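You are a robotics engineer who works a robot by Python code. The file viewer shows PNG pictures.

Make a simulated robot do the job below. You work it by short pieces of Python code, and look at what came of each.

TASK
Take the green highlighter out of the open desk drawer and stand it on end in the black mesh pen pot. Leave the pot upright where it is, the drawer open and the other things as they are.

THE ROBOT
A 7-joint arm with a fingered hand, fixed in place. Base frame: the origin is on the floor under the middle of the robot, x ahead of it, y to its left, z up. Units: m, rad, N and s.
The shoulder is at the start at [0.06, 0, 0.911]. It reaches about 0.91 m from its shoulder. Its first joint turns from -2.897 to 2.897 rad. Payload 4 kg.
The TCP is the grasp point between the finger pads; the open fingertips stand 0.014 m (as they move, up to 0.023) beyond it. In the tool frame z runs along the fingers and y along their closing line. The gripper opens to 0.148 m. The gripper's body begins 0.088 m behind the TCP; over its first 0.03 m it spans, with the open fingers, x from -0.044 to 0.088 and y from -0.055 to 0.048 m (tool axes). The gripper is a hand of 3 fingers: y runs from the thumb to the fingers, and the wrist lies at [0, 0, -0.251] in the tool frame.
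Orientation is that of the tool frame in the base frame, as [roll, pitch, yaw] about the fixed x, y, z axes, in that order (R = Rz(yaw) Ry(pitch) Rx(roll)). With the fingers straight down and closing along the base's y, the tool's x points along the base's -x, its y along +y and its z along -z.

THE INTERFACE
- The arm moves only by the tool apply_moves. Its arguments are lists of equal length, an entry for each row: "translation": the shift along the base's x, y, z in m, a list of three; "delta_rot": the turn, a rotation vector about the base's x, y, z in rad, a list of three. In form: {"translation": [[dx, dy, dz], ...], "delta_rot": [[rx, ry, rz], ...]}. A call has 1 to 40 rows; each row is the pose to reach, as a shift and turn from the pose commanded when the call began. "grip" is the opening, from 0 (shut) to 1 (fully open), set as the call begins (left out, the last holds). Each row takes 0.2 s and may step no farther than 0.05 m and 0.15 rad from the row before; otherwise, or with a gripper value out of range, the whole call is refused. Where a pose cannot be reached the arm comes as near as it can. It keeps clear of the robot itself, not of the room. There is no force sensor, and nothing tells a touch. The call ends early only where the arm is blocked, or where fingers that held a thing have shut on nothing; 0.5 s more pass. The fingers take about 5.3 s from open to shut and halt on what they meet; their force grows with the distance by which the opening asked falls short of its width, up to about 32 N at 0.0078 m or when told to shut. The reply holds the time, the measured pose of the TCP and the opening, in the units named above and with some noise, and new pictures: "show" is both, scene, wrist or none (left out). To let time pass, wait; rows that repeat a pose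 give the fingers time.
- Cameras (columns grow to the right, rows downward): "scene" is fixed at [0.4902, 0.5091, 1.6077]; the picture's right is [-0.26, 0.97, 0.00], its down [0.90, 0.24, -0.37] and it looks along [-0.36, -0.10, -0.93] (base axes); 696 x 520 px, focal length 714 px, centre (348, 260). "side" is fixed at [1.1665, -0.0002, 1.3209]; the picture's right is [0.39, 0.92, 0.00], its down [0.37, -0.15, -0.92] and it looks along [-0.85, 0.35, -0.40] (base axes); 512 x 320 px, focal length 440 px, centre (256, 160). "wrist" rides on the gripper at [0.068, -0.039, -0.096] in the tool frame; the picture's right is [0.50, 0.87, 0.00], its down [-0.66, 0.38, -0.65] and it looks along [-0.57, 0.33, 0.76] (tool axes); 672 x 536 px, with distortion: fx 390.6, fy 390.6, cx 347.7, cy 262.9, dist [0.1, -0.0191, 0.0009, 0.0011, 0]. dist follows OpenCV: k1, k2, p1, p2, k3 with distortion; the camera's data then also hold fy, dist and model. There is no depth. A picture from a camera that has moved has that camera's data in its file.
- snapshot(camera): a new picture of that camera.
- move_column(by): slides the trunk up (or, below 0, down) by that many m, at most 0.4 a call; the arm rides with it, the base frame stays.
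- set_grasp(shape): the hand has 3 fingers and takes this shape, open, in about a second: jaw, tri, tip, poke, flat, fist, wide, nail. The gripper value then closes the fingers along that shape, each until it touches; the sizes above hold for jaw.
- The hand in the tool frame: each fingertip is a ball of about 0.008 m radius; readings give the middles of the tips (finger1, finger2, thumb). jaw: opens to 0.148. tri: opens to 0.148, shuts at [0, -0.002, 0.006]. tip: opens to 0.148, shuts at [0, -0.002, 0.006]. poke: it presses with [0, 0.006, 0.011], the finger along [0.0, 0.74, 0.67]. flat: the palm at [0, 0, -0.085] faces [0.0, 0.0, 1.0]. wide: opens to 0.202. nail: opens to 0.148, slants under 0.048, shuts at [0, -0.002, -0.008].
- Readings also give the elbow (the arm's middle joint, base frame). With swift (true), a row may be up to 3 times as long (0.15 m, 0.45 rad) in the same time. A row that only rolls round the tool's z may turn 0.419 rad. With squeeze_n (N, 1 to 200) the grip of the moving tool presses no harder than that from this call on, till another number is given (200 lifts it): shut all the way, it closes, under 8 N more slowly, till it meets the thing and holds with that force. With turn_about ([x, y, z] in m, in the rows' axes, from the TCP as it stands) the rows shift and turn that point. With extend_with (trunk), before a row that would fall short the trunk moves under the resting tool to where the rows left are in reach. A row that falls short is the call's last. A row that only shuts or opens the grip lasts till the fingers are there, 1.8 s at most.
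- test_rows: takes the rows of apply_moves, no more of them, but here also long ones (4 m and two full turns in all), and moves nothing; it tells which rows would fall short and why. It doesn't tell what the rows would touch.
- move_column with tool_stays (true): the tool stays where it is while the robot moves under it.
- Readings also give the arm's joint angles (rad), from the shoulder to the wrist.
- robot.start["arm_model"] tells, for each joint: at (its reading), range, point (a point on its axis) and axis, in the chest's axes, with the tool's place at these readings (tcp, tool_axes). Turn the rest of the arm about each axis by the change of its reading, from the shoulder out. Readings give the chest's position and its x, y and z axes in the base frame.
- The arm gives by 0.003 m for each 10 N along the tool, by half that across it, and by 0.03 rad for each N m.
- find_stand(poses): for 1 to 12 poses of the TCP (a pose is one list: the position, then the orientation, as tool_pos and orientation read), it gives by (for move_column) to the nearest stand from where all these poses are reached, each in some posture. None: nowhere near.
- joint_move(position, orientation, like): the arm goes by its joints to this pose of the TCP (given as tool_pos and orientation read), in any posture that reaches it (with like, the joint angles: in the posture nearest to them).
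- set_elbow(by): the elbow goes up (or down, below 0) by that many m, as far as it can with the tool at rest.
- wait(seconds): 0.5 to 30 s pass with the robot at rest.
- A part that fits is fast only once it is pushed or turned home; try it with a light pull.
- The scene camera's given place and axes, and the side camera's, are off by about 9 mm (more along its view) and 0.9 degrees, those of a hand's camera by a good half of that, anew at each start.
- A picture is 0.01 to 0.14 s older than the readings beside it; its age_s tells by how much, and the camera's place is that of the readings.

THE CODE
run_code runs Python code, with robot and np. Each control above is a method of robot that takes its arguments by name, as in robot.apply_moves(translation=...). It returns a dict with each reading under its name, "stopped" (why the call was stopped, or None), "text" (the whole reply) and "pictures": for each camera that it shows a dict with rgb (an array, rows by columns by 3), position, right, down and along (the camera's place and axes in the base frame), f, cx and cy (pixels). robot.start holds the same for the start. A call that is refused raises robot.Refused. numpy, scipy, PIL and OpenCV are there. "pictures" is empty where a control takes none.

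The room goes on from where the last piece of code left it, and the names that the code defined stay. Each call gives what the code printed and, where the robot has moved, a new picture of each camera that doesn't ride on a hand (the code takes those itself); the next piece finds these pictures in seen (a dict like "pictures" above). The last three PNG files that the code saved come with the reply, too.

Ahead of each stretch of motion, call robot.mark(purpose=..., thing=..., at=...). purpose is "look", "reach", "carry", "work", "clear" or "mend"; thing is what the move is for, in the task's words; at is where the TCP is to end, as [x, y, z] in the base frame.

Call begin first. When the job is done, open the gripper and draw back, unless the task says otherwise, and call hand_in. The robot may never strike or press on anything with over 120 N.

Request:
begin()

```text
The code runs in /workdir/runs/start0.
time: 0.0
tool_pos: [0.0913, 0.4585, 1.0034]
orientation: [-3.139, -0.002, -3.141]
width: 0.1477
shape: jaw
fingertips: [[0.0707, 0.041, 0.0055], [-0.071, 0.0412, 0.0056], [0.0, -0.0818, 0.0057]]
joint angles: [-1.316, 0.314, 0.257, 1.271, -0.079, 1.567, -0.01]
elbow: [0.0864, 0.1345, 1.2189]
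trunk travel left (down, up): [-0.346, 0.244]
chest position: [-0.0004, 0.0002, 0.9102]
chest axes: [[1.0, 0.0, 0.0], [0.0, 1.0, -0.0002], [0.0, 0.0002, 1.0]]
at 0 s; pictures: scene, side
```

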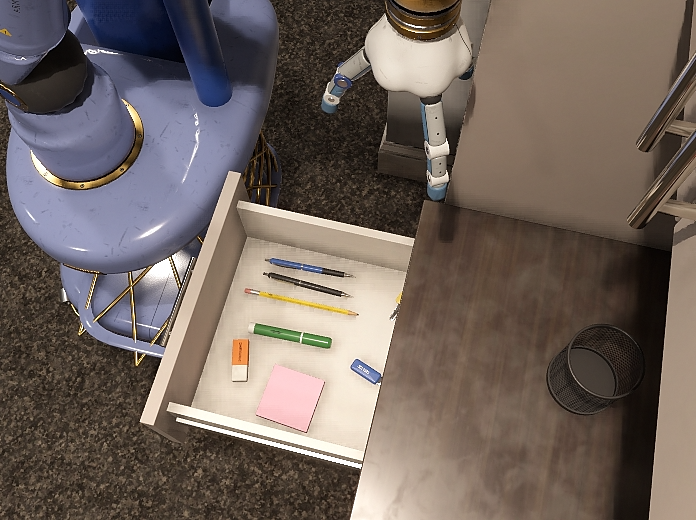

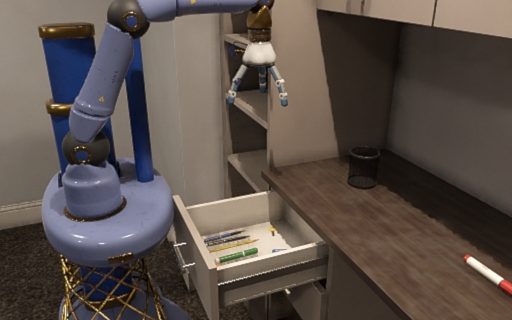

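```python
import cv2, json
from PIL import Image
s=robot.start
print(s.keys())
print(s['arm_model'])
P={}
for c in ['scene','side','wrist']:
    r=robot.snapshot(camera=c)
    p=r['pictures'][c]; P[c]=p
    print(c,{k:v for k,v in p.items() if k!='rgb'})
    Image.fromarray(p['rgb']).save(c+'0.png')
def crop(im,box,sc,name):
    Image.fromarray(im).crop(box).resize((int((box[2]-box[0])*sc),int((box[3]-box[1])*sc)),Image.BICUBIC).save(name)
crop(P['scene']['rgb'],(130,160,450,480),3,'a.png')
crop(P['side']['rgb'],(160,120,410,320),4,'b.png')
```

```text
dict_keys(['stopped', 'text', 'time', 'tool_pos', 'orientation', 'width', 'shape', 'fingertips', 'joint angles', 'elbow', 'trunk travel left (down, up)', 'chest position', 'chest axes', 'pictures', 'arm_model'])
{'at': [-1.31615, 0.31364, 0.25587, 1.27043, -0.07837, 1.56713, -0.0103], 'range': [[-2.86234, 2.86234], [-1.46608, 2.05949], [-2.56563, 2.56563], [0.03491, 2.56563], [-2.86234, 2.86234], [-2.00713, 2.00713], [-3.00197, 3.00197]], 'point': [[0.06, -0.0001, -0.1617], [0.06, -0.0002, 0.0002], [0.0679, 0.03, 0.0963], [0.0857, 0.1351, 0.3095], [0.0896, 0.2387, 0.3455], [0.0919, 0.4586, 0.3448], [0.0919, 0.4586, 0.2748]], 'axis': [[0.0, 0.0002, -1.0], [-0.9678, 0.2519, 0.0001], [0.0777, 0.2984, 0.9513], [-0.9969, 0.0106, 0.0781], [0.0104, 0.9999, -0.0035], [-0.9999, 0.0104, -0.0001], [0.0001, 0.0002, -1.0]], 'slides': [False, False, False, False, False, False, False], 'tcp': [0.0919, 0.4586, 0.0941], 'tool_axes': [[-1.0, 0.0, -0.0001], [0.0, 1.0, 0.0002], [0.0001, 0.0002, -1.0]]}
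scene {'position': array([0.4902, 0.5091, 1.6077]), 'right': array([-0.2591,  0.9658,  0.    ]), 'down': array([ 0.8959,  0.2404, -0.3736]), 'along': array([-0.3609, -0.0968, -0.9276]), 'f': 714.3, 'cx': 348.0, 'cy': 260.0, 'age_s': 0.086}
side {'position': array([ 1.1665e+00, -2.0000e-04,  1.3209e+00]), 'right': array([0.3871, 0.922 , 0.    ]), 'down': array([ 0.3681, -0.1546, -0.9168]), 'along': array([-0.8453,  0.3549, -0.3993]), 'f': 439.6, 'cx': 256.0, 'cy': 160.0, 'age_s': 0.093}
wrist {'position': array([0.024 , 0.4205, 1.1001]), 'right': array([-4.997e-01,  8.661e-01,  2.000e-04]), 'down': array([0.6556, 0.378 , 0.6537]), 'along': array([ 0.5662,  0.3268, -0.7567]), 'f': 390.6, 'cx': 347.7, 'cy': 262.9, 'fy': 390.6, 'dist': array([ 0.1   , -0.0191,  0.0009,  0.0011,  0.    ]), 'model': 'radial', 'age_s': 0.031}
at 0 s; pictures: wrist0.png, a.png, b.png
```

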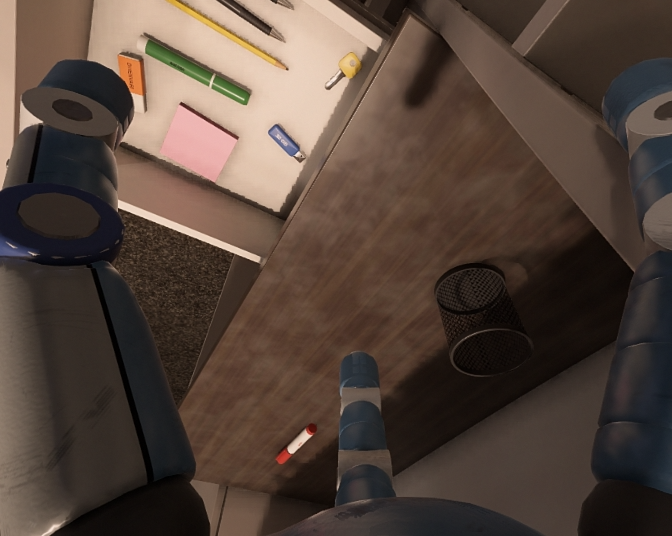

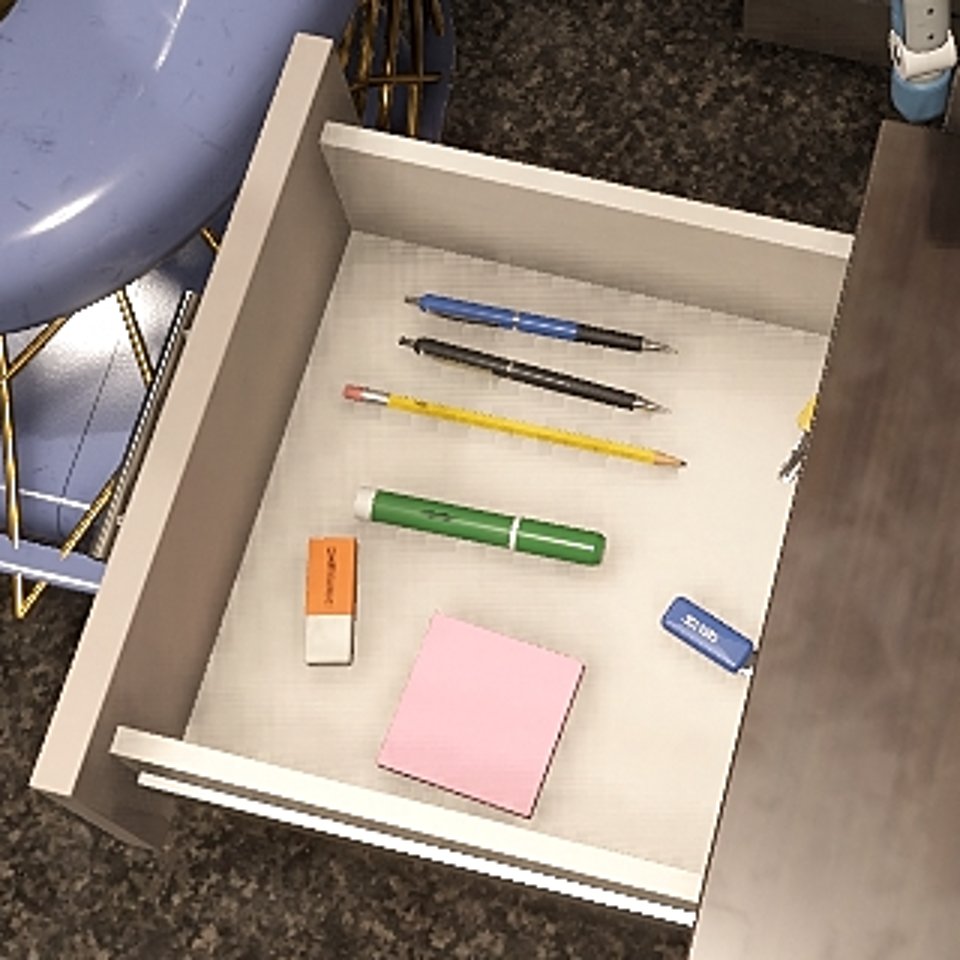

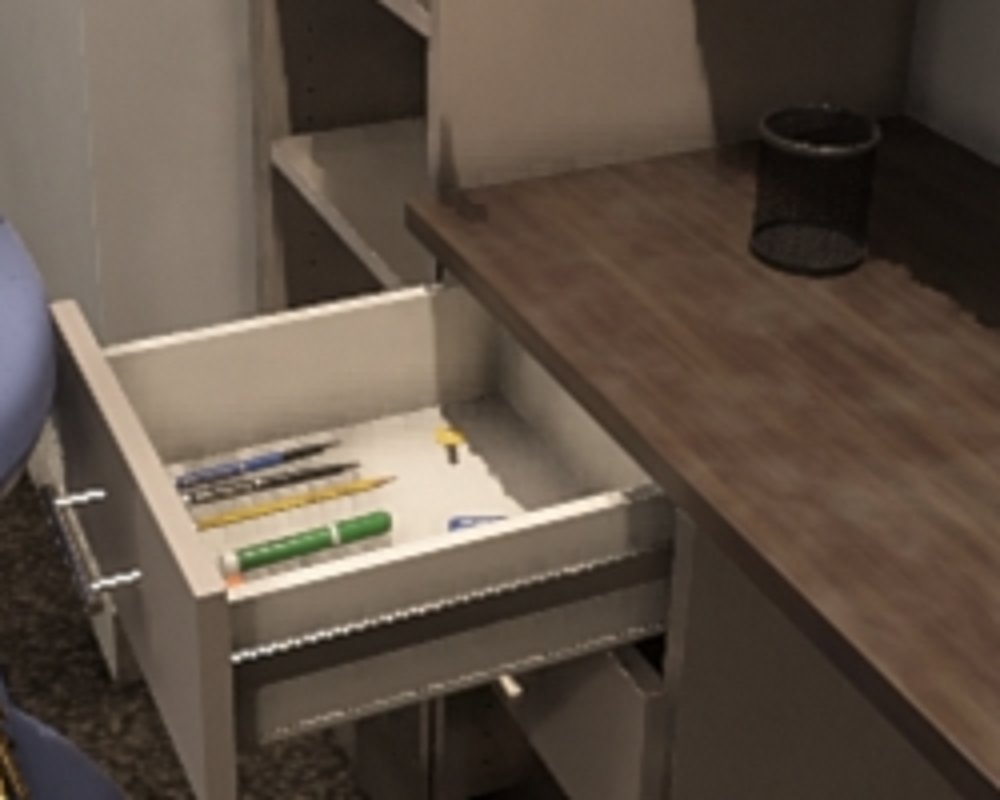

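```python
def avg(c,n=6):
    ims=[];p=None
    for i in range(n):
        p=robot.snapshot(camera=c)['pictures'][c]; ims.append(p['rgb'].astype(float))
    p=dict(p); p['rgb']=np.mean(ims,0).round().astype(np.uint8); return p
for c in P: P[c]=avg(c)
def gam(im,g=0.6): return (255*(im/255.)**g).astype(np.uint8)
crop(P['wrist']['rgb'],(80,0,420,290),3,'a.png')
crop(gam(P['wrist']['rgb']),(410,240,560,390),6,'b.png')
crop(gam(P['scene']['rgb']),(520,295,670,445),6,'c.png')
```

```text
at 0 s; pictures: a.png, b.png, c.png
```

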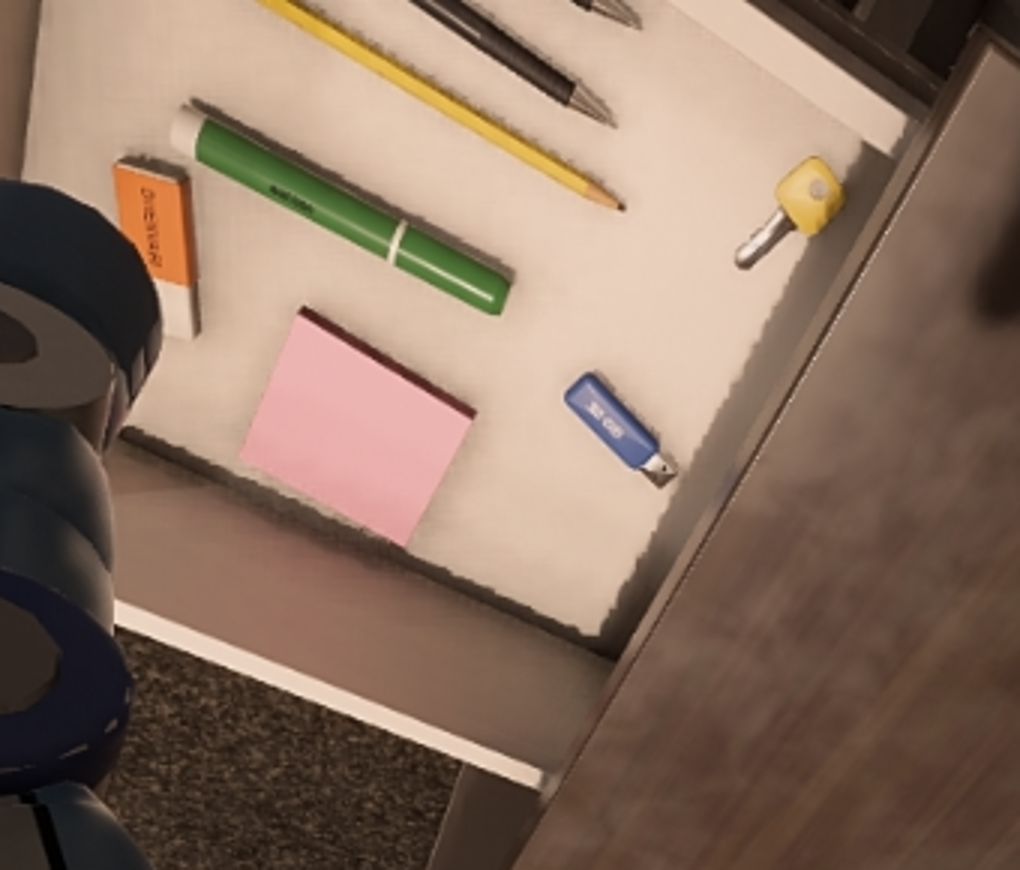

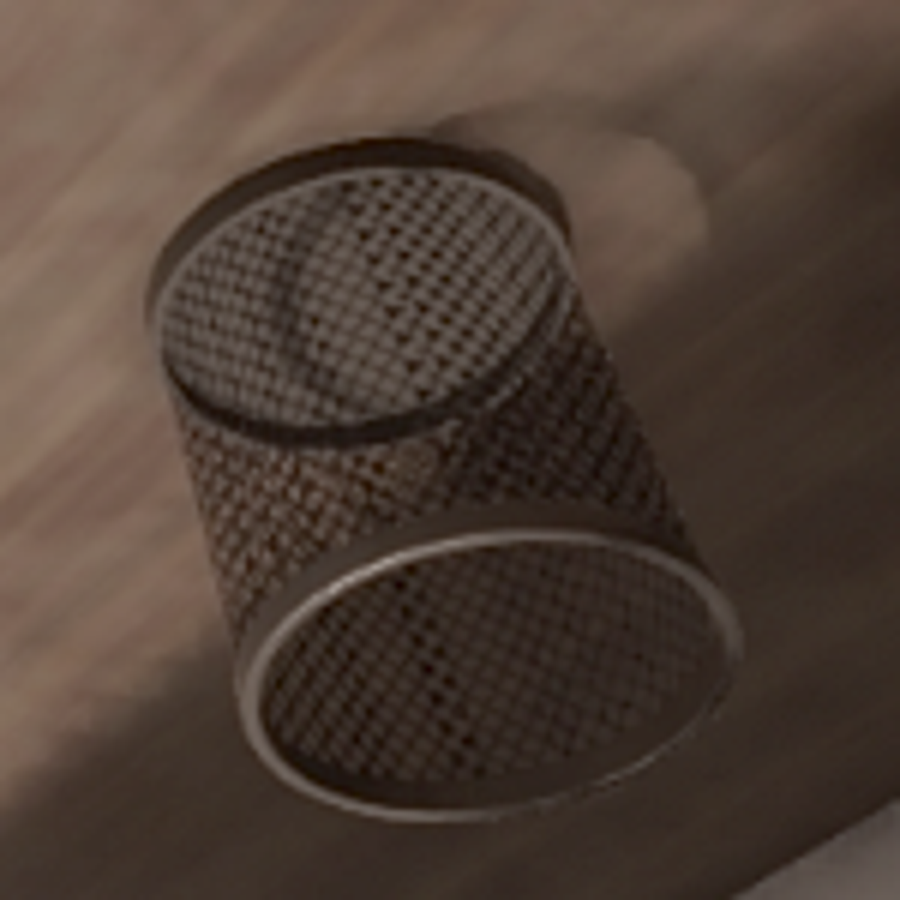

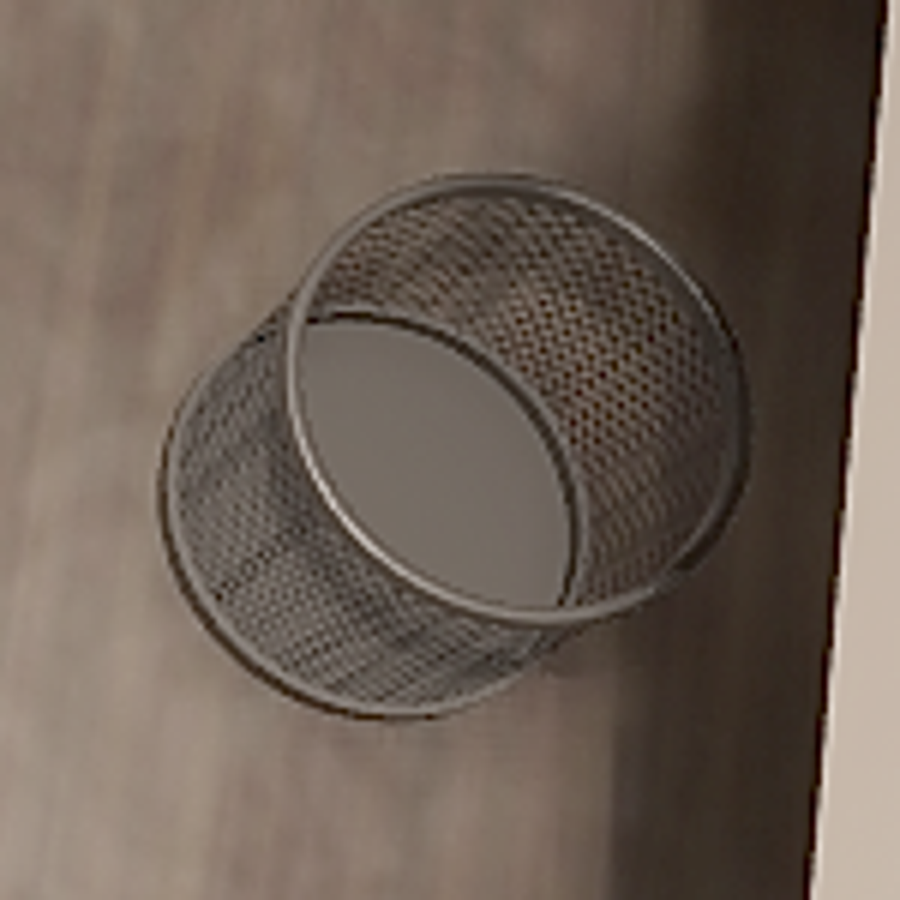

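```python
from scipy.spatial.transform import Rotation as Rot
def proj(p,X):
    X=np.atleast_2d(X)-p['position']
    x=X@p['right']/(X@p['along']); y=X@p['down']/(X@p['along'])
    if 'dist' in p:
        k1,k2,p1,p2,k3=p['dist']; r2=x*x+y*y; k=1+k1*r2+k2*r2*r2
        x,y=x*k+2*p1*x*y+p2*(r2+2*x*x), y*k+p1*(r2+2*y*y)+2*p2*x*y
    return np.stack([x*p['f']+p['cx'],y*p['f']+p['cy']],1)
R0=Rot.from_euler('xyz',s['orientation']).as_matrix()
tips=np.array(s['fingertips'])@R0.T+s['tool_pos']
for c in P: print(c,proj(P[c],tips))
crop(P['scene']['rgb'],(300,0,500,220),4,'a.png')
crop(gam(P['side']['rgb'],.8),(210,10,310,120),8,'b.png')
crop(gam(P['side']['rgb']),(300,0,512,320),3,'c.png')
```

```text
scene [[457.03724794  70.50877486]
 [427.13641674 189.01189319]
 [323.73473259 100.45406212]]
side [[261.88914928  90.01613947]
 [283.46727375 102.73880225]
 [230.21936025 100.74486703]]
wrist [[633.73288419 103.26649001]
 [346.67010739 379.05864225]
 [ 56.21961233 103.36799887]]
at 0 s; pictures: a.png, b.png, c.png
```

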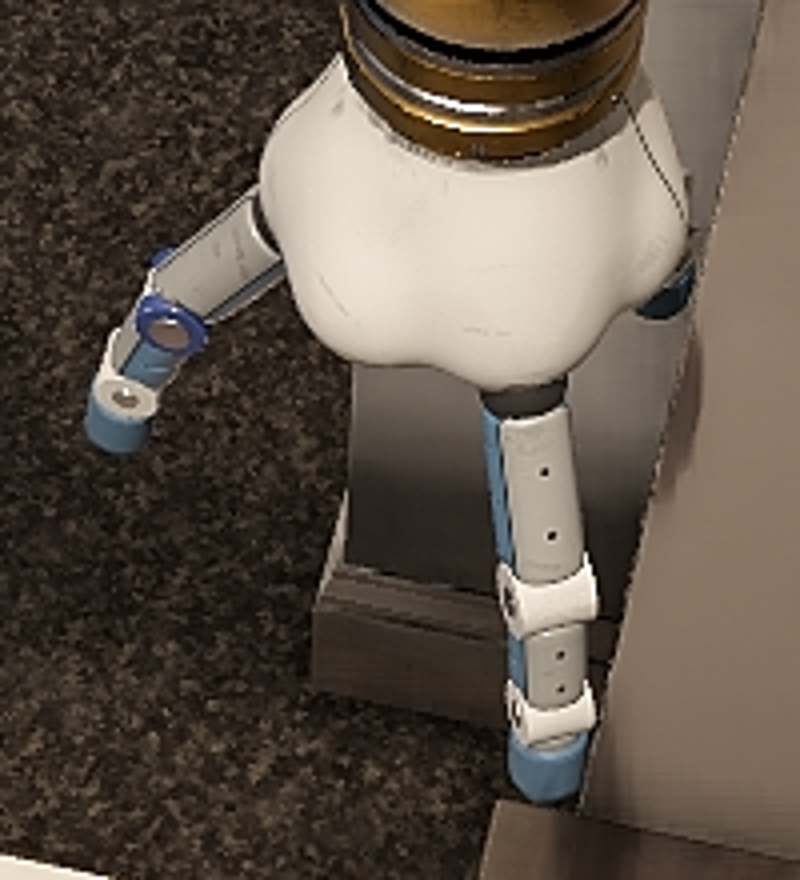

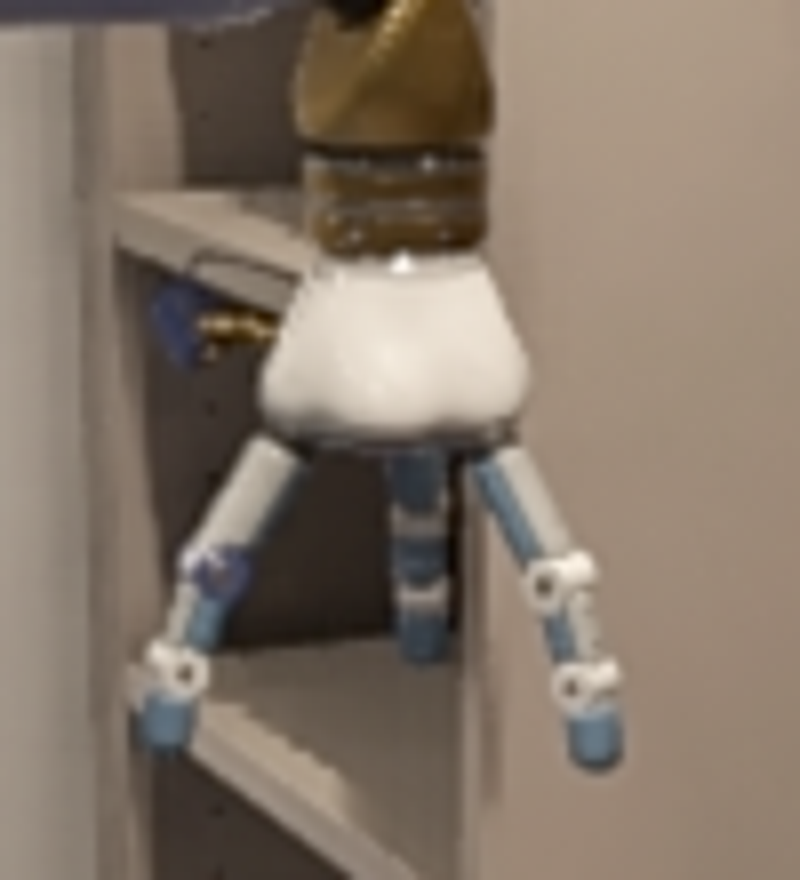

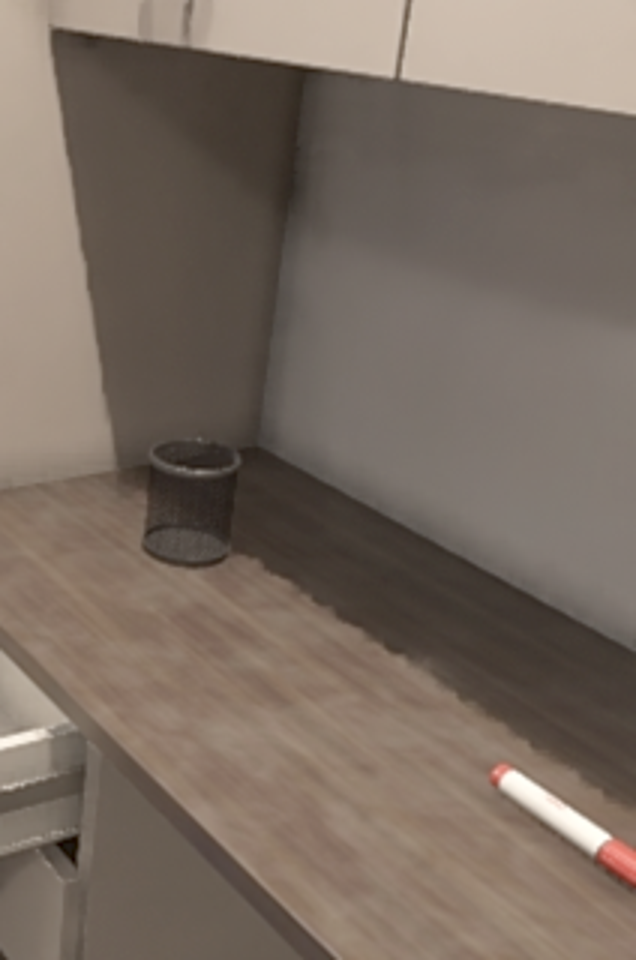

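```python
from scipy.optimize import least_squares
def C(o,sc): return lambda u,v:(o[0]+u/sc,o[1]+v/sc)
S=C((130,160),3); W=C((80,0),3); D=C((160,120),4)
S2=C((520,295),6); W2=C((410,240),6); D2=C((300,0),3); S3=C((300,0),4); D3=C((210,10),8)
obs={
'pencil':dict(scene=S(686,464),wrist=W(625,209),side=D(396,479)),
'blk':dict(scene=S(670,412),wrist=W(617,126),side=D(360,465)),
'blue':dict(scene=S(678,351),wrist=W(641,28),side=D(341,442)),
'ring':dict(scene=S(514,533),wrist=W(397,243),side=D(336,535)),
'cap':dict(scene=S(605,549),wrist=W(504,298),side=D(391,521)),
'white':dict(scene=S(355,503),wrist=W(176,128),side=D(223,564)),
'pA':dict(scene=S(437,612),wrist=W(299,314)),
'pB':dict(scene=S(583,665),wrist=W(472,419)),
'pC':dict(scene=S(529,815),wrist=W(405,545)),
'pD':dict(scene=S(378,763),wrist=W(241,456)),
'er1':dict(scene=S(309,538),wrist=W(114,165)),
'er2':dict(scene=S(355,538),wrist=W(183,182)),
'key':dict(scene=S(783,478),wrist=W(740,265),side=D(453,463)),
'deskc':dict(scene=S(884,122),wrist=W(990,42),side=D(406,203)),
'f1':dict(scene=S(297,33),side=D(52,303)),
'f2':dict(scene=S(333,39),side=D(72,300)),
'f3':dict(scene=S(32,787),side=D(196,596)),
'f4':dict(scene=S(70,793),side=D(226,592)),
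'sfar':dict(scene=S(321,143),side=D(106,358)),
'snear':dict(scene=S(110,752),side=D(231,601)),
'pottop':dict(scene=S2(517,398),wrist=W2(492,676),side=D2(195,457)),
'potbot':dict(scene=S2(376,512),wrist=W2(362,293),side=D2(187,545)),
'red':dict(wrist=(313.5,427),side=D2(497,773)),
}
known={'t2':(tips[1],dict(scene=S3(546,768),side=D3(596,743))),
'th':(tips[2],dict(scene=S3(118,424),side=D3(165,726))),
't1':(tips[0],dict(scene=S3(663,290),side=D3(424,637)))}
def adj(p,d):
    q=dict(p); R=Rot.from_rotvec(d[3:]).as_matrix()
    q['position']=p['position']+d[:3]
    for k in ['right','down','along']: q[k]=R@p[k]
    return q
def tri(o,cams):
    return least_squares(lambda X:np.concatenate([proj(cams[c],X)[0]-o[c] for c in o]),[.25,.4,.7]).x
names=list(obs); X0=np.array([tri(obs[n],P) for n in names])
cs=['scene','side','wrist']
def res(v):
    cams={c:adj(P[c],v[6*i:6*i+6]) for i,c in enumerate(cs)}
    X=v[18:].reshape(-1,3); r=[]
    for n,x in zip(names,X):
        for c in obs[n]: r+=list((proj(cams[c],x)[0]-obs[n][c])/.7)
    for n,(x,o) in known.items():
        for c in o: r+=list((proj(cams[c],x)[0]-o[c])/1.)
    for i,k in enumerate([1,1,.55]):
        r+=list(v[6*i:6*i+3]/(.006*k))+list(v[6*i+3:6*i+6]/(.01*k))
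    d=dict(zip(names,X))
    for a,b in [('pA','pB'),('pA','pC'),('pA','pD'),('f1','f3'),('f2','f4'),('sfar','snear'),('cap','white'),('blk','blue')]: r.append((d[a][2]-d[b][2])/.001)
    return np.array(r)
sol=least_squares(res,np.r_[np.zeros(18),X0.ravel()],loss='soft_l1')
np.set_printoptions(precision=4,suppress=True,linewidth=150)
print(sol.x[:18].reshape(3,6))
cams={c:adj(P[c],sol.x[6*i:6*i+6]) for i,c in enumerate(cs)}
X=dict(zip(names,sol.x[18:].reshape(-1,3)))
for n,x0 in zip(names,X0): print(n,X[n],x0,[np.round(proj(cams[c],X[n])[0]-obs[n][c],1) for c in obs[n]])
```

```text
[[-0.0046 -0.0039 -0.0021 -0.0173 -0.0028 -0.0154]
 [-0.0007  0.0005  0.0006  0.0019 -0.002   0.0029]
 [-0.0003 -0.0031  0.0018  0.0002 -0.      0.0028]]
pencil [0.1754 0.425  0.5984] [0.1756 0.432  0.5932] [array([-0.1,  0. ]), array([ 0. , -0.1]), array([ 0.2, -0.1])]
blk [0.1511 0.4109 0.5996] [0.1512 0.4173 0.594 ] [array([-0.1, -0.1]), array([-0.2, -0. ]), array([ 1.6, -0.2])]
blue [0.1192 0.4066 0.5998] [0.1191 0.4127 0.5954] [array([-0.4, -0. ]), array([ 0.2, -0.1]), array([1. , 0.3])]
ring [0.2307 0.3535 0.6047] [0.2314 0.3601 0.5995] [array([ 0.2, -0.1]), array([-0. ,  0.2]), array([-0.9,  0.2])]
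cap [0.2284 0.3968 0.6044] [0.229  0.4041 0.5991] [array([-0.8,  0.1]), array([0.7, 0.1]), array([-0.4, -0.2])]
white [0.2344 0.2743 0.6044] [0.2351 0.2796 0.5997] [array([ 0.3, -0.2]), array([-0.2,  0.1]), array([0.1, 0.5])]
pA [0.2774 0.3277 0.6039] [0.2794 0.3344 0.5961] [array([-0.2,  0.2]), array([ 0.2, -0.2])]
pB [0.2845 0.4018 0.6036] [0.2868 0.4103 0.5938] [array([-0.1, -0.3]), array([-0. ,  0.3])]
pC [0.3584 0.3956 0.604 ] [0.3612 0.4052 0.5961] [array([-0.2,  0. ]), array([ 0.2, -0. ])]
pD [0.3523 0.3212 0.6039] [0.3553 0.3289 0.5954] [array([-0., -0.]), array([0., 0.])]
er1 [0.2577 0.2583 0.6068] [0.2595 0.2628 0.5983] [array([0.1, 0.1]), array([-0.1, -0. ])]
er2 [0.2517 0.2795 0.604 ] [0.2535 0.2845 0.5952] [array([0.3, 0.1]), array([-0.2, -0.1])]
key [0.1707 0.4731 0.5975] [0.1709 0.4809 0.5925] [array([0.1, 0.1]), array([-0.1, -0.2]), array([ 0.4, -0.2])]
deskc [0.0493 0.4853 0.7553] [0.0494 0.4907 0.7512] [array([0.3, 0.2]), array([-0.2, -0.1]), array([ 0.1, -0.4])]
f1 [0.0529 0.2082 0.7254] [0.0576 0.2181 0.7229] [array([0.2, 0. ]), array([-0.3,  0.2])]
f2 [0.0504 0.2244 0.7227] [0.0547 0.2342 0.72  ] [array([-0. , -0.1]), array([0.2, 0.4])]
f3 [0.4118 0.2086 0.7253] [0.4155 0.221  0.7182] [array([-0.3, -0.2]), array([ 1.1, -0. ])]
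f4 [0.4102 0.224  0.7226] [0.4138 0.2368 0.7159] [array([-0.1, -0.1]), array([ 0.2, -0.1])]
sfar [0.0943 0.2289 0.7   ] [0.099  0.2406 0.6976] [array([0.3, 0.3]), array([-2.5, -0.4])]
snear [0.3884 0.2281 0.7001] [0.3923 0.2419 0.6947] [array([0.3, 0.3]), array([-1.9, -0.2])]
pottop [0.2409 0.7149 0.8527] [0.2414 0.7247 0.8496] [array([ 0.2, -0.1]), array([-0.2, -0. ]), array([-0.1, -0. ])]
potbot [0.2407 0.7161 0.7597] [0.2407 0.7267 0.7565] [array([-0.1, -0. ]), array([0.2, 0.2]), array([-0.4,  0.5])]
red [0.6309 0.7012 0.7655] [0.6316 0.7024 0.7637] [array([0., 0.]), array([-0.,  0.])]
at 0 s; pictures: none, as the robot has not moved
```

```python
def ray(p,uv):
    if 'dist' in p:
        K=np.array([[p['f'],0,p['cx']],[0,p['f'],p['cy']],[0,0,1]])
        x,y=cv2.undistortPoints(np.array([[uv]],float),K,np.array(p['dist']))[0,0]
    else: x,y=(uv[0]-p['cx'])/p['f'],(uv[1]-p['cy'])/p['f']
    return x*p['right']+y*p['down']+p['along']
def hit(p,uv,ax,val):
    d=ray(p,uv); return p['position']+d*(val-p['position'][ax])/d[ax]
print('panel foot',hit(cams['scene'],S3(582,812),2,.755),hit(cams['scene'],(670,250),2,.755))
print('panel edge',hit(cams['scene'],(491,0),0,.05))
print('cab corner',hit(cams['side'],D2(52,30),0,.05),'wall',hit(cams['side'],D2(258,448),2,.755))
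print('desk edge',hit(cams['scene'],(351,519),2,.755))
print('floor corner',hit(cams['scene'],S(352,231),2,.595))
u=X['cap']-X['white']; L=np.linalg.norm(u); u[2]=0; u/=np.linalg.norm(u); print(L,u)
Rg=np.stack([u,np.cross([0,0,-1],u),[0,0,-1]],1); print(Rg)
G=X['cap']-0.031*u+0.0062*Rg[:,1]; print(G)
cmd_p=np.array(s['tool_pos']); cmd_R=Rot.from_euler('xyz',[np.pi,0,np.pi])
def rows(ps,Rs):
    return dict(translation=[list(map(float,p-cmd_p)) for p in ps],delta_rot=[list(map(float,(R*cmd_R.inv()).as_rotvec())) for R in Rs])
def sm(t): t=np.clip(t,0,1); return t*t*(3-2*t)
def bez(c,t):
    c=[np.array(a,float) for a in c]
    while len(c)>1: c=[a*(1-t)+b*t for a,b in zip(c,c[1:])]
    return c[0]
def slerp(A,B,t): return Rot.from_rotvec((B*A.inv()).as_rotvec()*t)*A
RG=Rot.from_matrix(Rg)
pre=np.array([G[0],G[1],0.665])
N=20; ts=np.arange(1,N+1)/N
ps1=[bez([cmd_p,[0.19,0.385,0.99],[G[0],G[1],0.90],pre],sm(t)) for t in ts]
Rs1=[slerp(cmd_R,RG,sm((t-.1)/.65)) for t in ts]
for p,R in zip(ps1,Rs1): print(p,R.as_euler('xyz')[2])
RP=Rot.from_rotvec([np.radians(78),0,0])*RG
print(robot.test_rows(**rows(ps1+[np.array([G[0],G[1],.6]),np.array([G[0],G[1],.82]),np.array([.245,.55,.96]),np.array([.245,.69,.98]),np.array([.245,.69,.885])],Rs1+[RG,RG,slerp(RG,RP,.6),RP,RP]))['text'])
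```

```text
panel foot [0.0458 0.5123 0.755 ] [0.044  0.8041 0.755 ]
panel edge [0.05   0.5092 1.1361]
cab corner [0.05   0.649  1.2155] wall [0.0535 0.9461 0.755 ]
desk edge [0.4581 0.4865 0.755 ]
floor corner [0.093  0.2272 0.595 ]
0.1226838386280671 [-0.0493  0.9988  0.    ]
[[-0.0493  0.9988  0.    ]
 [ 0.9988  0.0493  0.    ]
 [ 0.      0.     -1.    ]]
[0.2361 0.3662 0.6044]
[0.0934 0.4569 1.0031] 3.141592653589793
[0.0995 0.4525 1.0021] 3.141592653589793
[0.1087 0.4457 1.0001] 3.1159690908518582
[0.1204 0.4373 0.9967] 3.044638632419227
[0.1337 0.4279 0.9912] 2.9359116229636637
[0.148  0.4182 0.9833] 2.798098407156931
[0.1623 0.4086 0.9723] 2.6395093296707905
[0.1763 0.3996 0.9578] 2.468454735177006
[0.1892 0.3916 0.9395] 2.2932449683473406
[0.2007 0.3848 0.9173] 2.122190373853556
[0.2106 0.3791 0.8914] 1.9636012963674156
[0.2187 0.3747 0.8622] 1.8257880805606825
[0.225  0.3715 0.8306] 1.717061071105119
[0.2296 0.3692 0.7977] 1.6457306126724882
[0.2327 0.3677 0.7648] 1.6201070499345531
[0.2346 0.3668 0.7337] 1.6201070499345531
[0.2356 0.3664 0.7062] 1.6201070499345531
[0.236  0.3662 0.6844] 1.6201070499345531
[0.2361 0.3662 0.6701] 1.6201070499345531
[0.2361 0.3662 0.665 ] 1.6201070499345531
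every row is in reach
fingertips at the last pose, as now bent (base frame): [[0.283, 0.711, 0.956], [0.29, 0.682, 0.818], [0.164, 0.695, 0.881]]
at 0 s; pictures: scene, side
```

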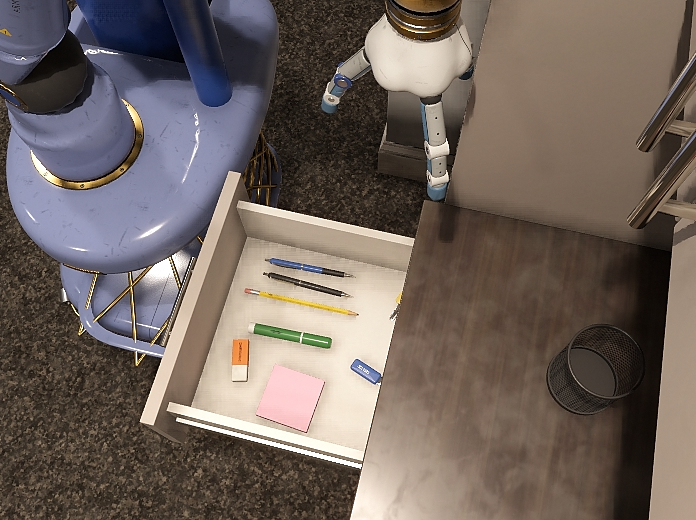

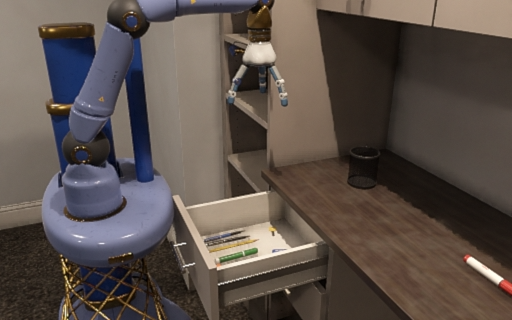

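```python
def go(ps,Rs,**k):
    global cmd_p,cmd_R
    r=robot.apply_moves(**rows(ps,Rs),**k)
    cmd_p=np.array(ps[-1]); cmd_R=Rs[-1]
    print(r['text']); return r
Rs1=[slerp(cmd_R,RG,sm((t-.07)/.82)) for t in ts]
robot.mark(purpose='reach',thing='green highlighter',at=[float(G[0]),float(G[1]),0.603])
print(robot.set_grasp(shape='nail')['text'])
r1=go(ps1,Rs1,grip=0.046/0.148)
W1=avg('wrist',4)
Image.fromarray(W1['rgb']).resize((1344,1072),Image.BICUBIC).save('a.png')
```

```text
time: 0.9
tool_pos: [0.0913, 0.4585, 1.0034]
orientation: [-3.139, -0.002, -3.141]
width: 0.1477
shape: nail
fingertips: [[0.0707, 0.041, 0.0055], [-0.071, 0.0412, 0.0056], [0.0, -0.0818, 0.0057]]
joint angles: [-1.316, 0.314, 0.257, 1.271, -0.079, 1.567, -0.01]
elbow: [0.0864, 0.1345, 1.2189]
trunk travel left (down, up): [-0.346, 0.244]
chest position: [-0.0004, 0.0002, 0.9102]
chest axes: [[1.0, 0.0, 0.0], [0.0, 1.0, -0.0002], [0.0, 0.0002, 1.0]]
time: 5.4
tool_pos: [0.2369, 0.3651, 0.6671]
orientation: [3.141, 0.004, 1.62]
width: 0.0471
shape: nail
fingertips: [[0.0275, 0.0153, -0.0085], [-0.0253, 0.0147, -0.008], [-0.0001, -0.0308, -0.0081]]
joint angles: [-1.161, 0.564, -0.047, 2.04, 0.045, 0.541, 1.033]
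elbow: [0.1478, 0.1914, 1.1783]
joints allow a turn about the tool's z of: [2.618, -5.061]
trunk travel left (down, up): [-0.346, 0.244]
chest position: [-0.0004, 0.0002, 0.9103]
chest axes: [[1.0, 0.0, 0.0], [0.0, 1.0, -0.0002], [0.0, 0.0002, 1.0]]
at 5 s; pictures: scene, side, a.png
```

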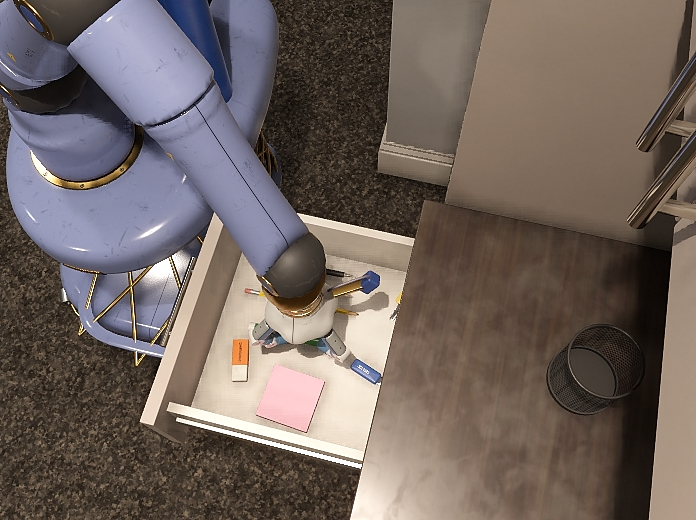

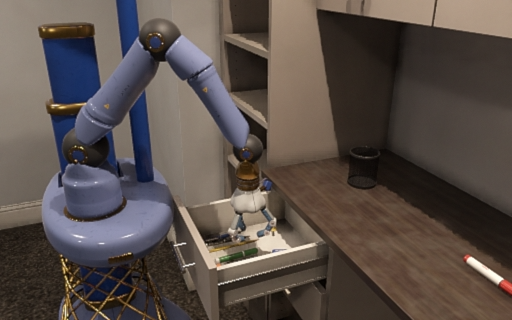

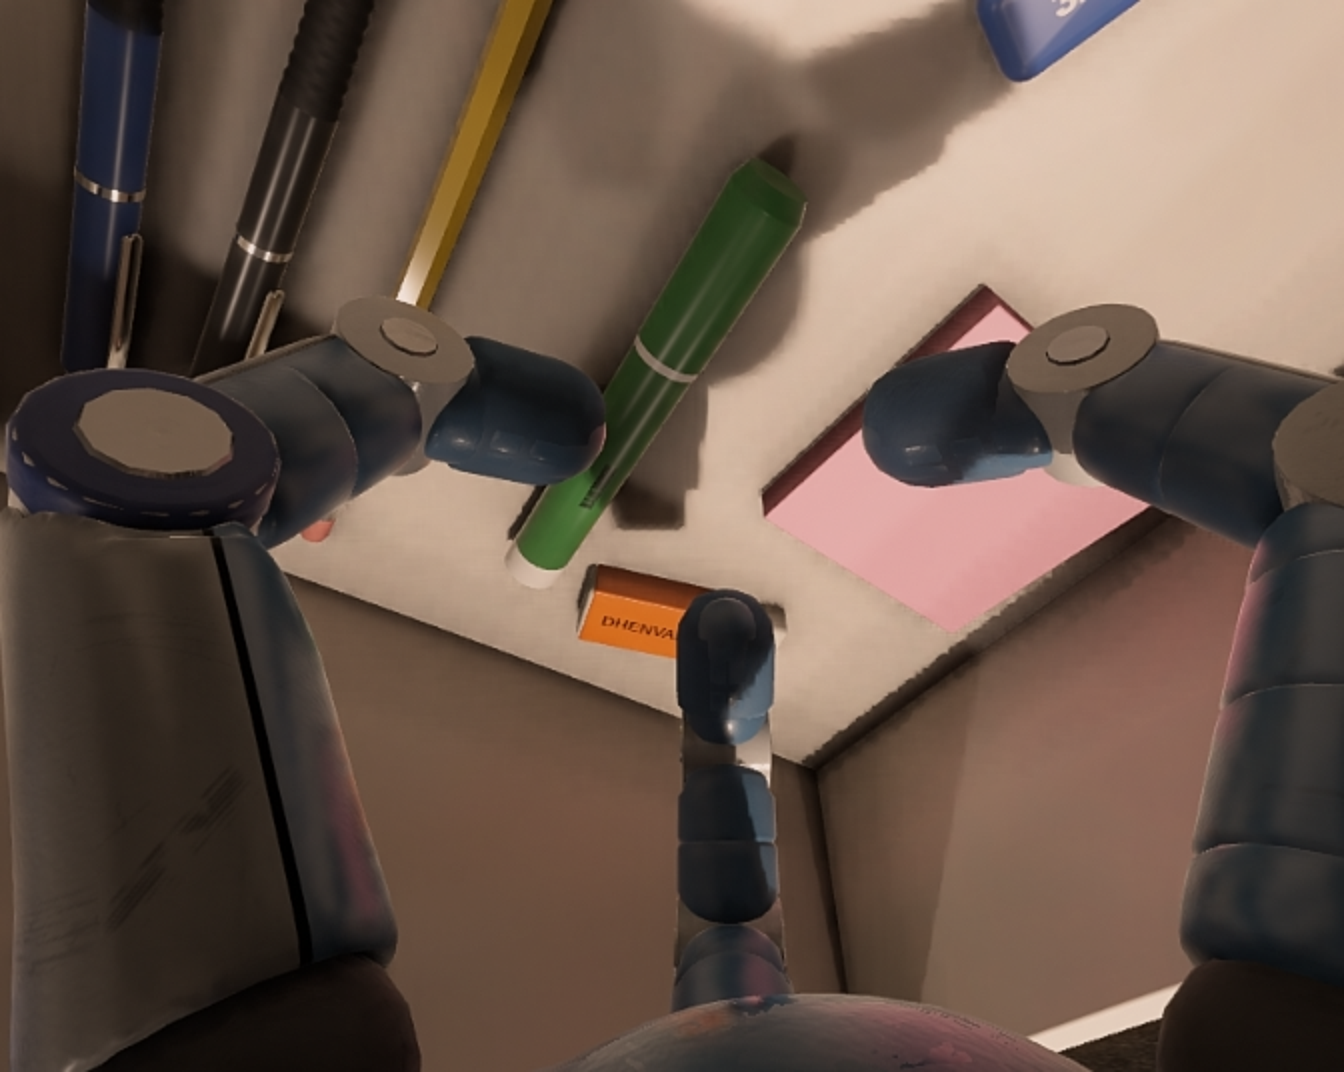

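```python
r=robot.snapshot(camera='wrist'); print(r.keys(), r['text'])
H=C((0,0),2)
obs['ring']['w1']=H(667,356); obs['cap']['w1']=H(778,180); obs['white']['w1']=H(530,568)
obs['pA']['w1']=H(764,516); obs['pB']['w1']=H(1001,303); obs['pD']['w1']=H(950,632)
obs['er1']['w1']=H(579,639); obs['er2']['w1']=H(596,590)
obs['blkring']=dict(scene=S(508,369),w1=H(264,245))
obs['bluering']=dict(scene=S(516,320),w1=H(110,184))
P['w1']=W1
Rt={'wrist':R0,'w1':Rot.from_euler('xyz',r1['orientation']).as_matrix()}
def mkcams(v):
    c={'scene':adj(P['scene'],v[:6]),'side':adj(P['side'],v[6:12])}
    for k in Rt: c[k]=adj(P[k],np.r_[Rt[k]@v[12:15],Rt[k]@v[15:18]])
    return c
tips1=np.array(r1['fingertips'])@Rt['w1'].T+r1['tool_pos']
print(proj(W1,tips1)*2)
known['n1']=(tips1[0],dict(w1=H(922,428))); known['n2']=(tips1[1],dict(w1=H(725,634))); known['n3']=(tips1[2],dict(w1=H(548,425)))
names=list(obs); X0=np.array([tri(obs[n],P) for n in names])
def res(v):
    cams=mkcams(v)
    X=v[18:].reshape(-1,3); r=[]
    for n,x in zip(names,X):
        for c in obs[n]: r+=list((proj(cams[c],x)[0]-obs[n][c])/(1.5 if c=='w1' else .7))
    for n,(x,o) in known.items():
        for c in o: r+=list((proj(cams[c],x)[0]-o[c])/(5 if c=='w1' else 1.))
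    for i,k in enumerate([1,1,.55]):
        r+=list(v[6*i:6*i+3]/(.006*k))+list(v[6*i+3:6*i+6]/(.01*k))
    d=dict(zip(names,X))
    for a,b in [('pA','pB'),('pA','pC'),('pA','pD'),('f1','f3'),('f2','f4'),('sfar','snear'),('cap','white'),('blk','blue')]: r.append((d[a][2]-d[b][2])/.001)
    return np.array(r)
sol=least_squares(res,np.r_[np.zeros(18),X0.ravel()],loss='soft_l1')
print(sol.x[:18].reshape(3,6)); cams=mkcams(sol.x)
X=dict(zip(names,sol.x[18:].reshape(-1,3)))
for n in names: print(n,X[n],[np.round(proj(cams[c],X[n])[0]-obs[n][c],1) for c in obs[n]])
a=ray(cams['w1'],H(637,336)); b=ray(cams['w1'],H(697,376))
print('dia',np.arccos(a@b/np.linalg.norm(a)/np.linalg.norm(b))*np.linalg.norm(X['ring']-cams['w1']['position']))
print('pad bottom',hit(cams['w1'],H(984,284),0,X['pB'][0]),hit(cams['w1'],H(762,494),1,X['pA'][1]))
sd=avg('side'); sc=avg('scene')
crop(sd['rgb'],(205,160,305,270),8,'b.png'); crop(sc['rgb'],(230,240,410,400),5,'c.png')
```

```text
dict_keys(['stopped', 'text', 'taken', 'pictures']) taken
[[880.0263 462.6907]
 [683.9862 671.9893]
 [484.8749 465.9155]]
[[-0.0063 -0.0013 -0.0007 -0.022  -0.0064 -0.0156]
 [-0.0011 -0.0006  0.0016  0.0027 -0.0018  0.0025]
 [-0.0048 -0.0053 -0.007  -0.0006  0.005  -0.0038]]
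pencil [0.1782 0.4232 0.6022] [array([-0.1,  0. ]), array([ 0., -0.]), array([ 0.2, -0.1])]
blk [0.154  0.4091 0.6033] [array([-0.1, -0.1]), array([-0.1, -0. ]), array([ 1.5, -0.2])]
blue [0.1221 0.4048 0.6034] [array([-0.4, -0.1]), array([ 0.2, -0.1]), array([0.9, 0.3])]
ring [0.2332 0.3518 0.6087] [array([ 0.2, -0.2]), array([ 0.1, -0. ]), array([-1. ,  0.1]), array([0.5, 0.2])]
cap [0.2313 0.3951 0.6083] [array([-0.8,  0.3]), array([0.6, 0.2]), array([-0.4, -0.2]), array([-0.3, -0.1])]
white [0.2367 0.2728 0.6082] [array([ 0.4, -0.3]), array([ 0.2, -0.3]), array([-0.1,  0.5]), array([0.9, 1.6])]
pA [0.2798 0.326  0.6085] [array([-0.3,  0.1]), array([-0. , -0.3]), array([ 0.6, -0.7])]
pB [0.287  0.4005 0.608 ] [array([ 0.2, -0.3]), array([0.2, 0.5]), array([-0.4,  0.6])]
pC [0.3606 0.3939 0.6085] [array([-0.1, -0. ]), array([0.1, 0. ])]
pD [0.3543 0.3195 0.6085] [array([-0.1, -0.2]), array([-0.2, -0.1]), array([ 0.9, -0.5])]
er1 [0.2603 0.2567 0.6109] [array([0. , 0.2]), array([ 0.1, -0.1]), array([-0.4,  0.3])]
er2 [0.2543 0.2781 0.6099] [array([ 0.2, -0.1]), array([-0.5,  0.4]), array([-0.6, -1.1])]
key [0.1735 0.4713 0.6013] [array([0.2, 0.1]), array([-0.2, -0.2]), array([ 0.3, -0.1])]
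deskc [0.0527 0.4837 0.759 ] [array([0. , 0.3]), array([-0. , -0.1]), array([ 0.2, -0.4])]
f1 [0.0551 0.2073 0.7284] [array([0.2, 0.1]), array([-0.4,  0.2])]
f2 [0.0528 0.2235 0.7257] [array([-0. , -0.1]), array([0.1, 0.3])]
f3 [0.4133 0.2073 0.7282] [array([-0.3, -0.2]), array([ 0.9, -0. ])]
f4 [0.4118 0.2227 0.7256] [array([-0.1, -0. ]), array([ 0.1, -0.1])]
sfar [0.0966 0.2278 0.7031] [array([0.3, 0.3]), array([-2.6, -0.4])]
snear [0.39   0.2267 0.7031] [array([0.3, 0.3]), array([-2.1, -0.2])]
pottop [0.2438 0.7124 0.8574] [array([0. , 0.1]), array([-0.1, -0.1]), array([ 0.1, -0.5])]
potbot [0.2435 0.7136 0.7643] [array([0., 0.]), array([0. , 0.1]), array([-0.3,  0.2])]
red [0.6321 0.6988 0.7688] [array([-0., -0.]), array([ 0., -0.])]
blkring [0.152  0.3255 0.6048] [array([-0. ,  0.1]), array([-0.1, -0. ])]
bluering [0.1266 0.3227 0.6067] [array([-0.1,  0.2]), array([-0.1, -0. ])]
dia 0.016110017227312274
pad bottom [0.287  0.3999 0.5969] [0.2795 0.326  0.5999]
at 5 s; pictures: b.png, c.png
```

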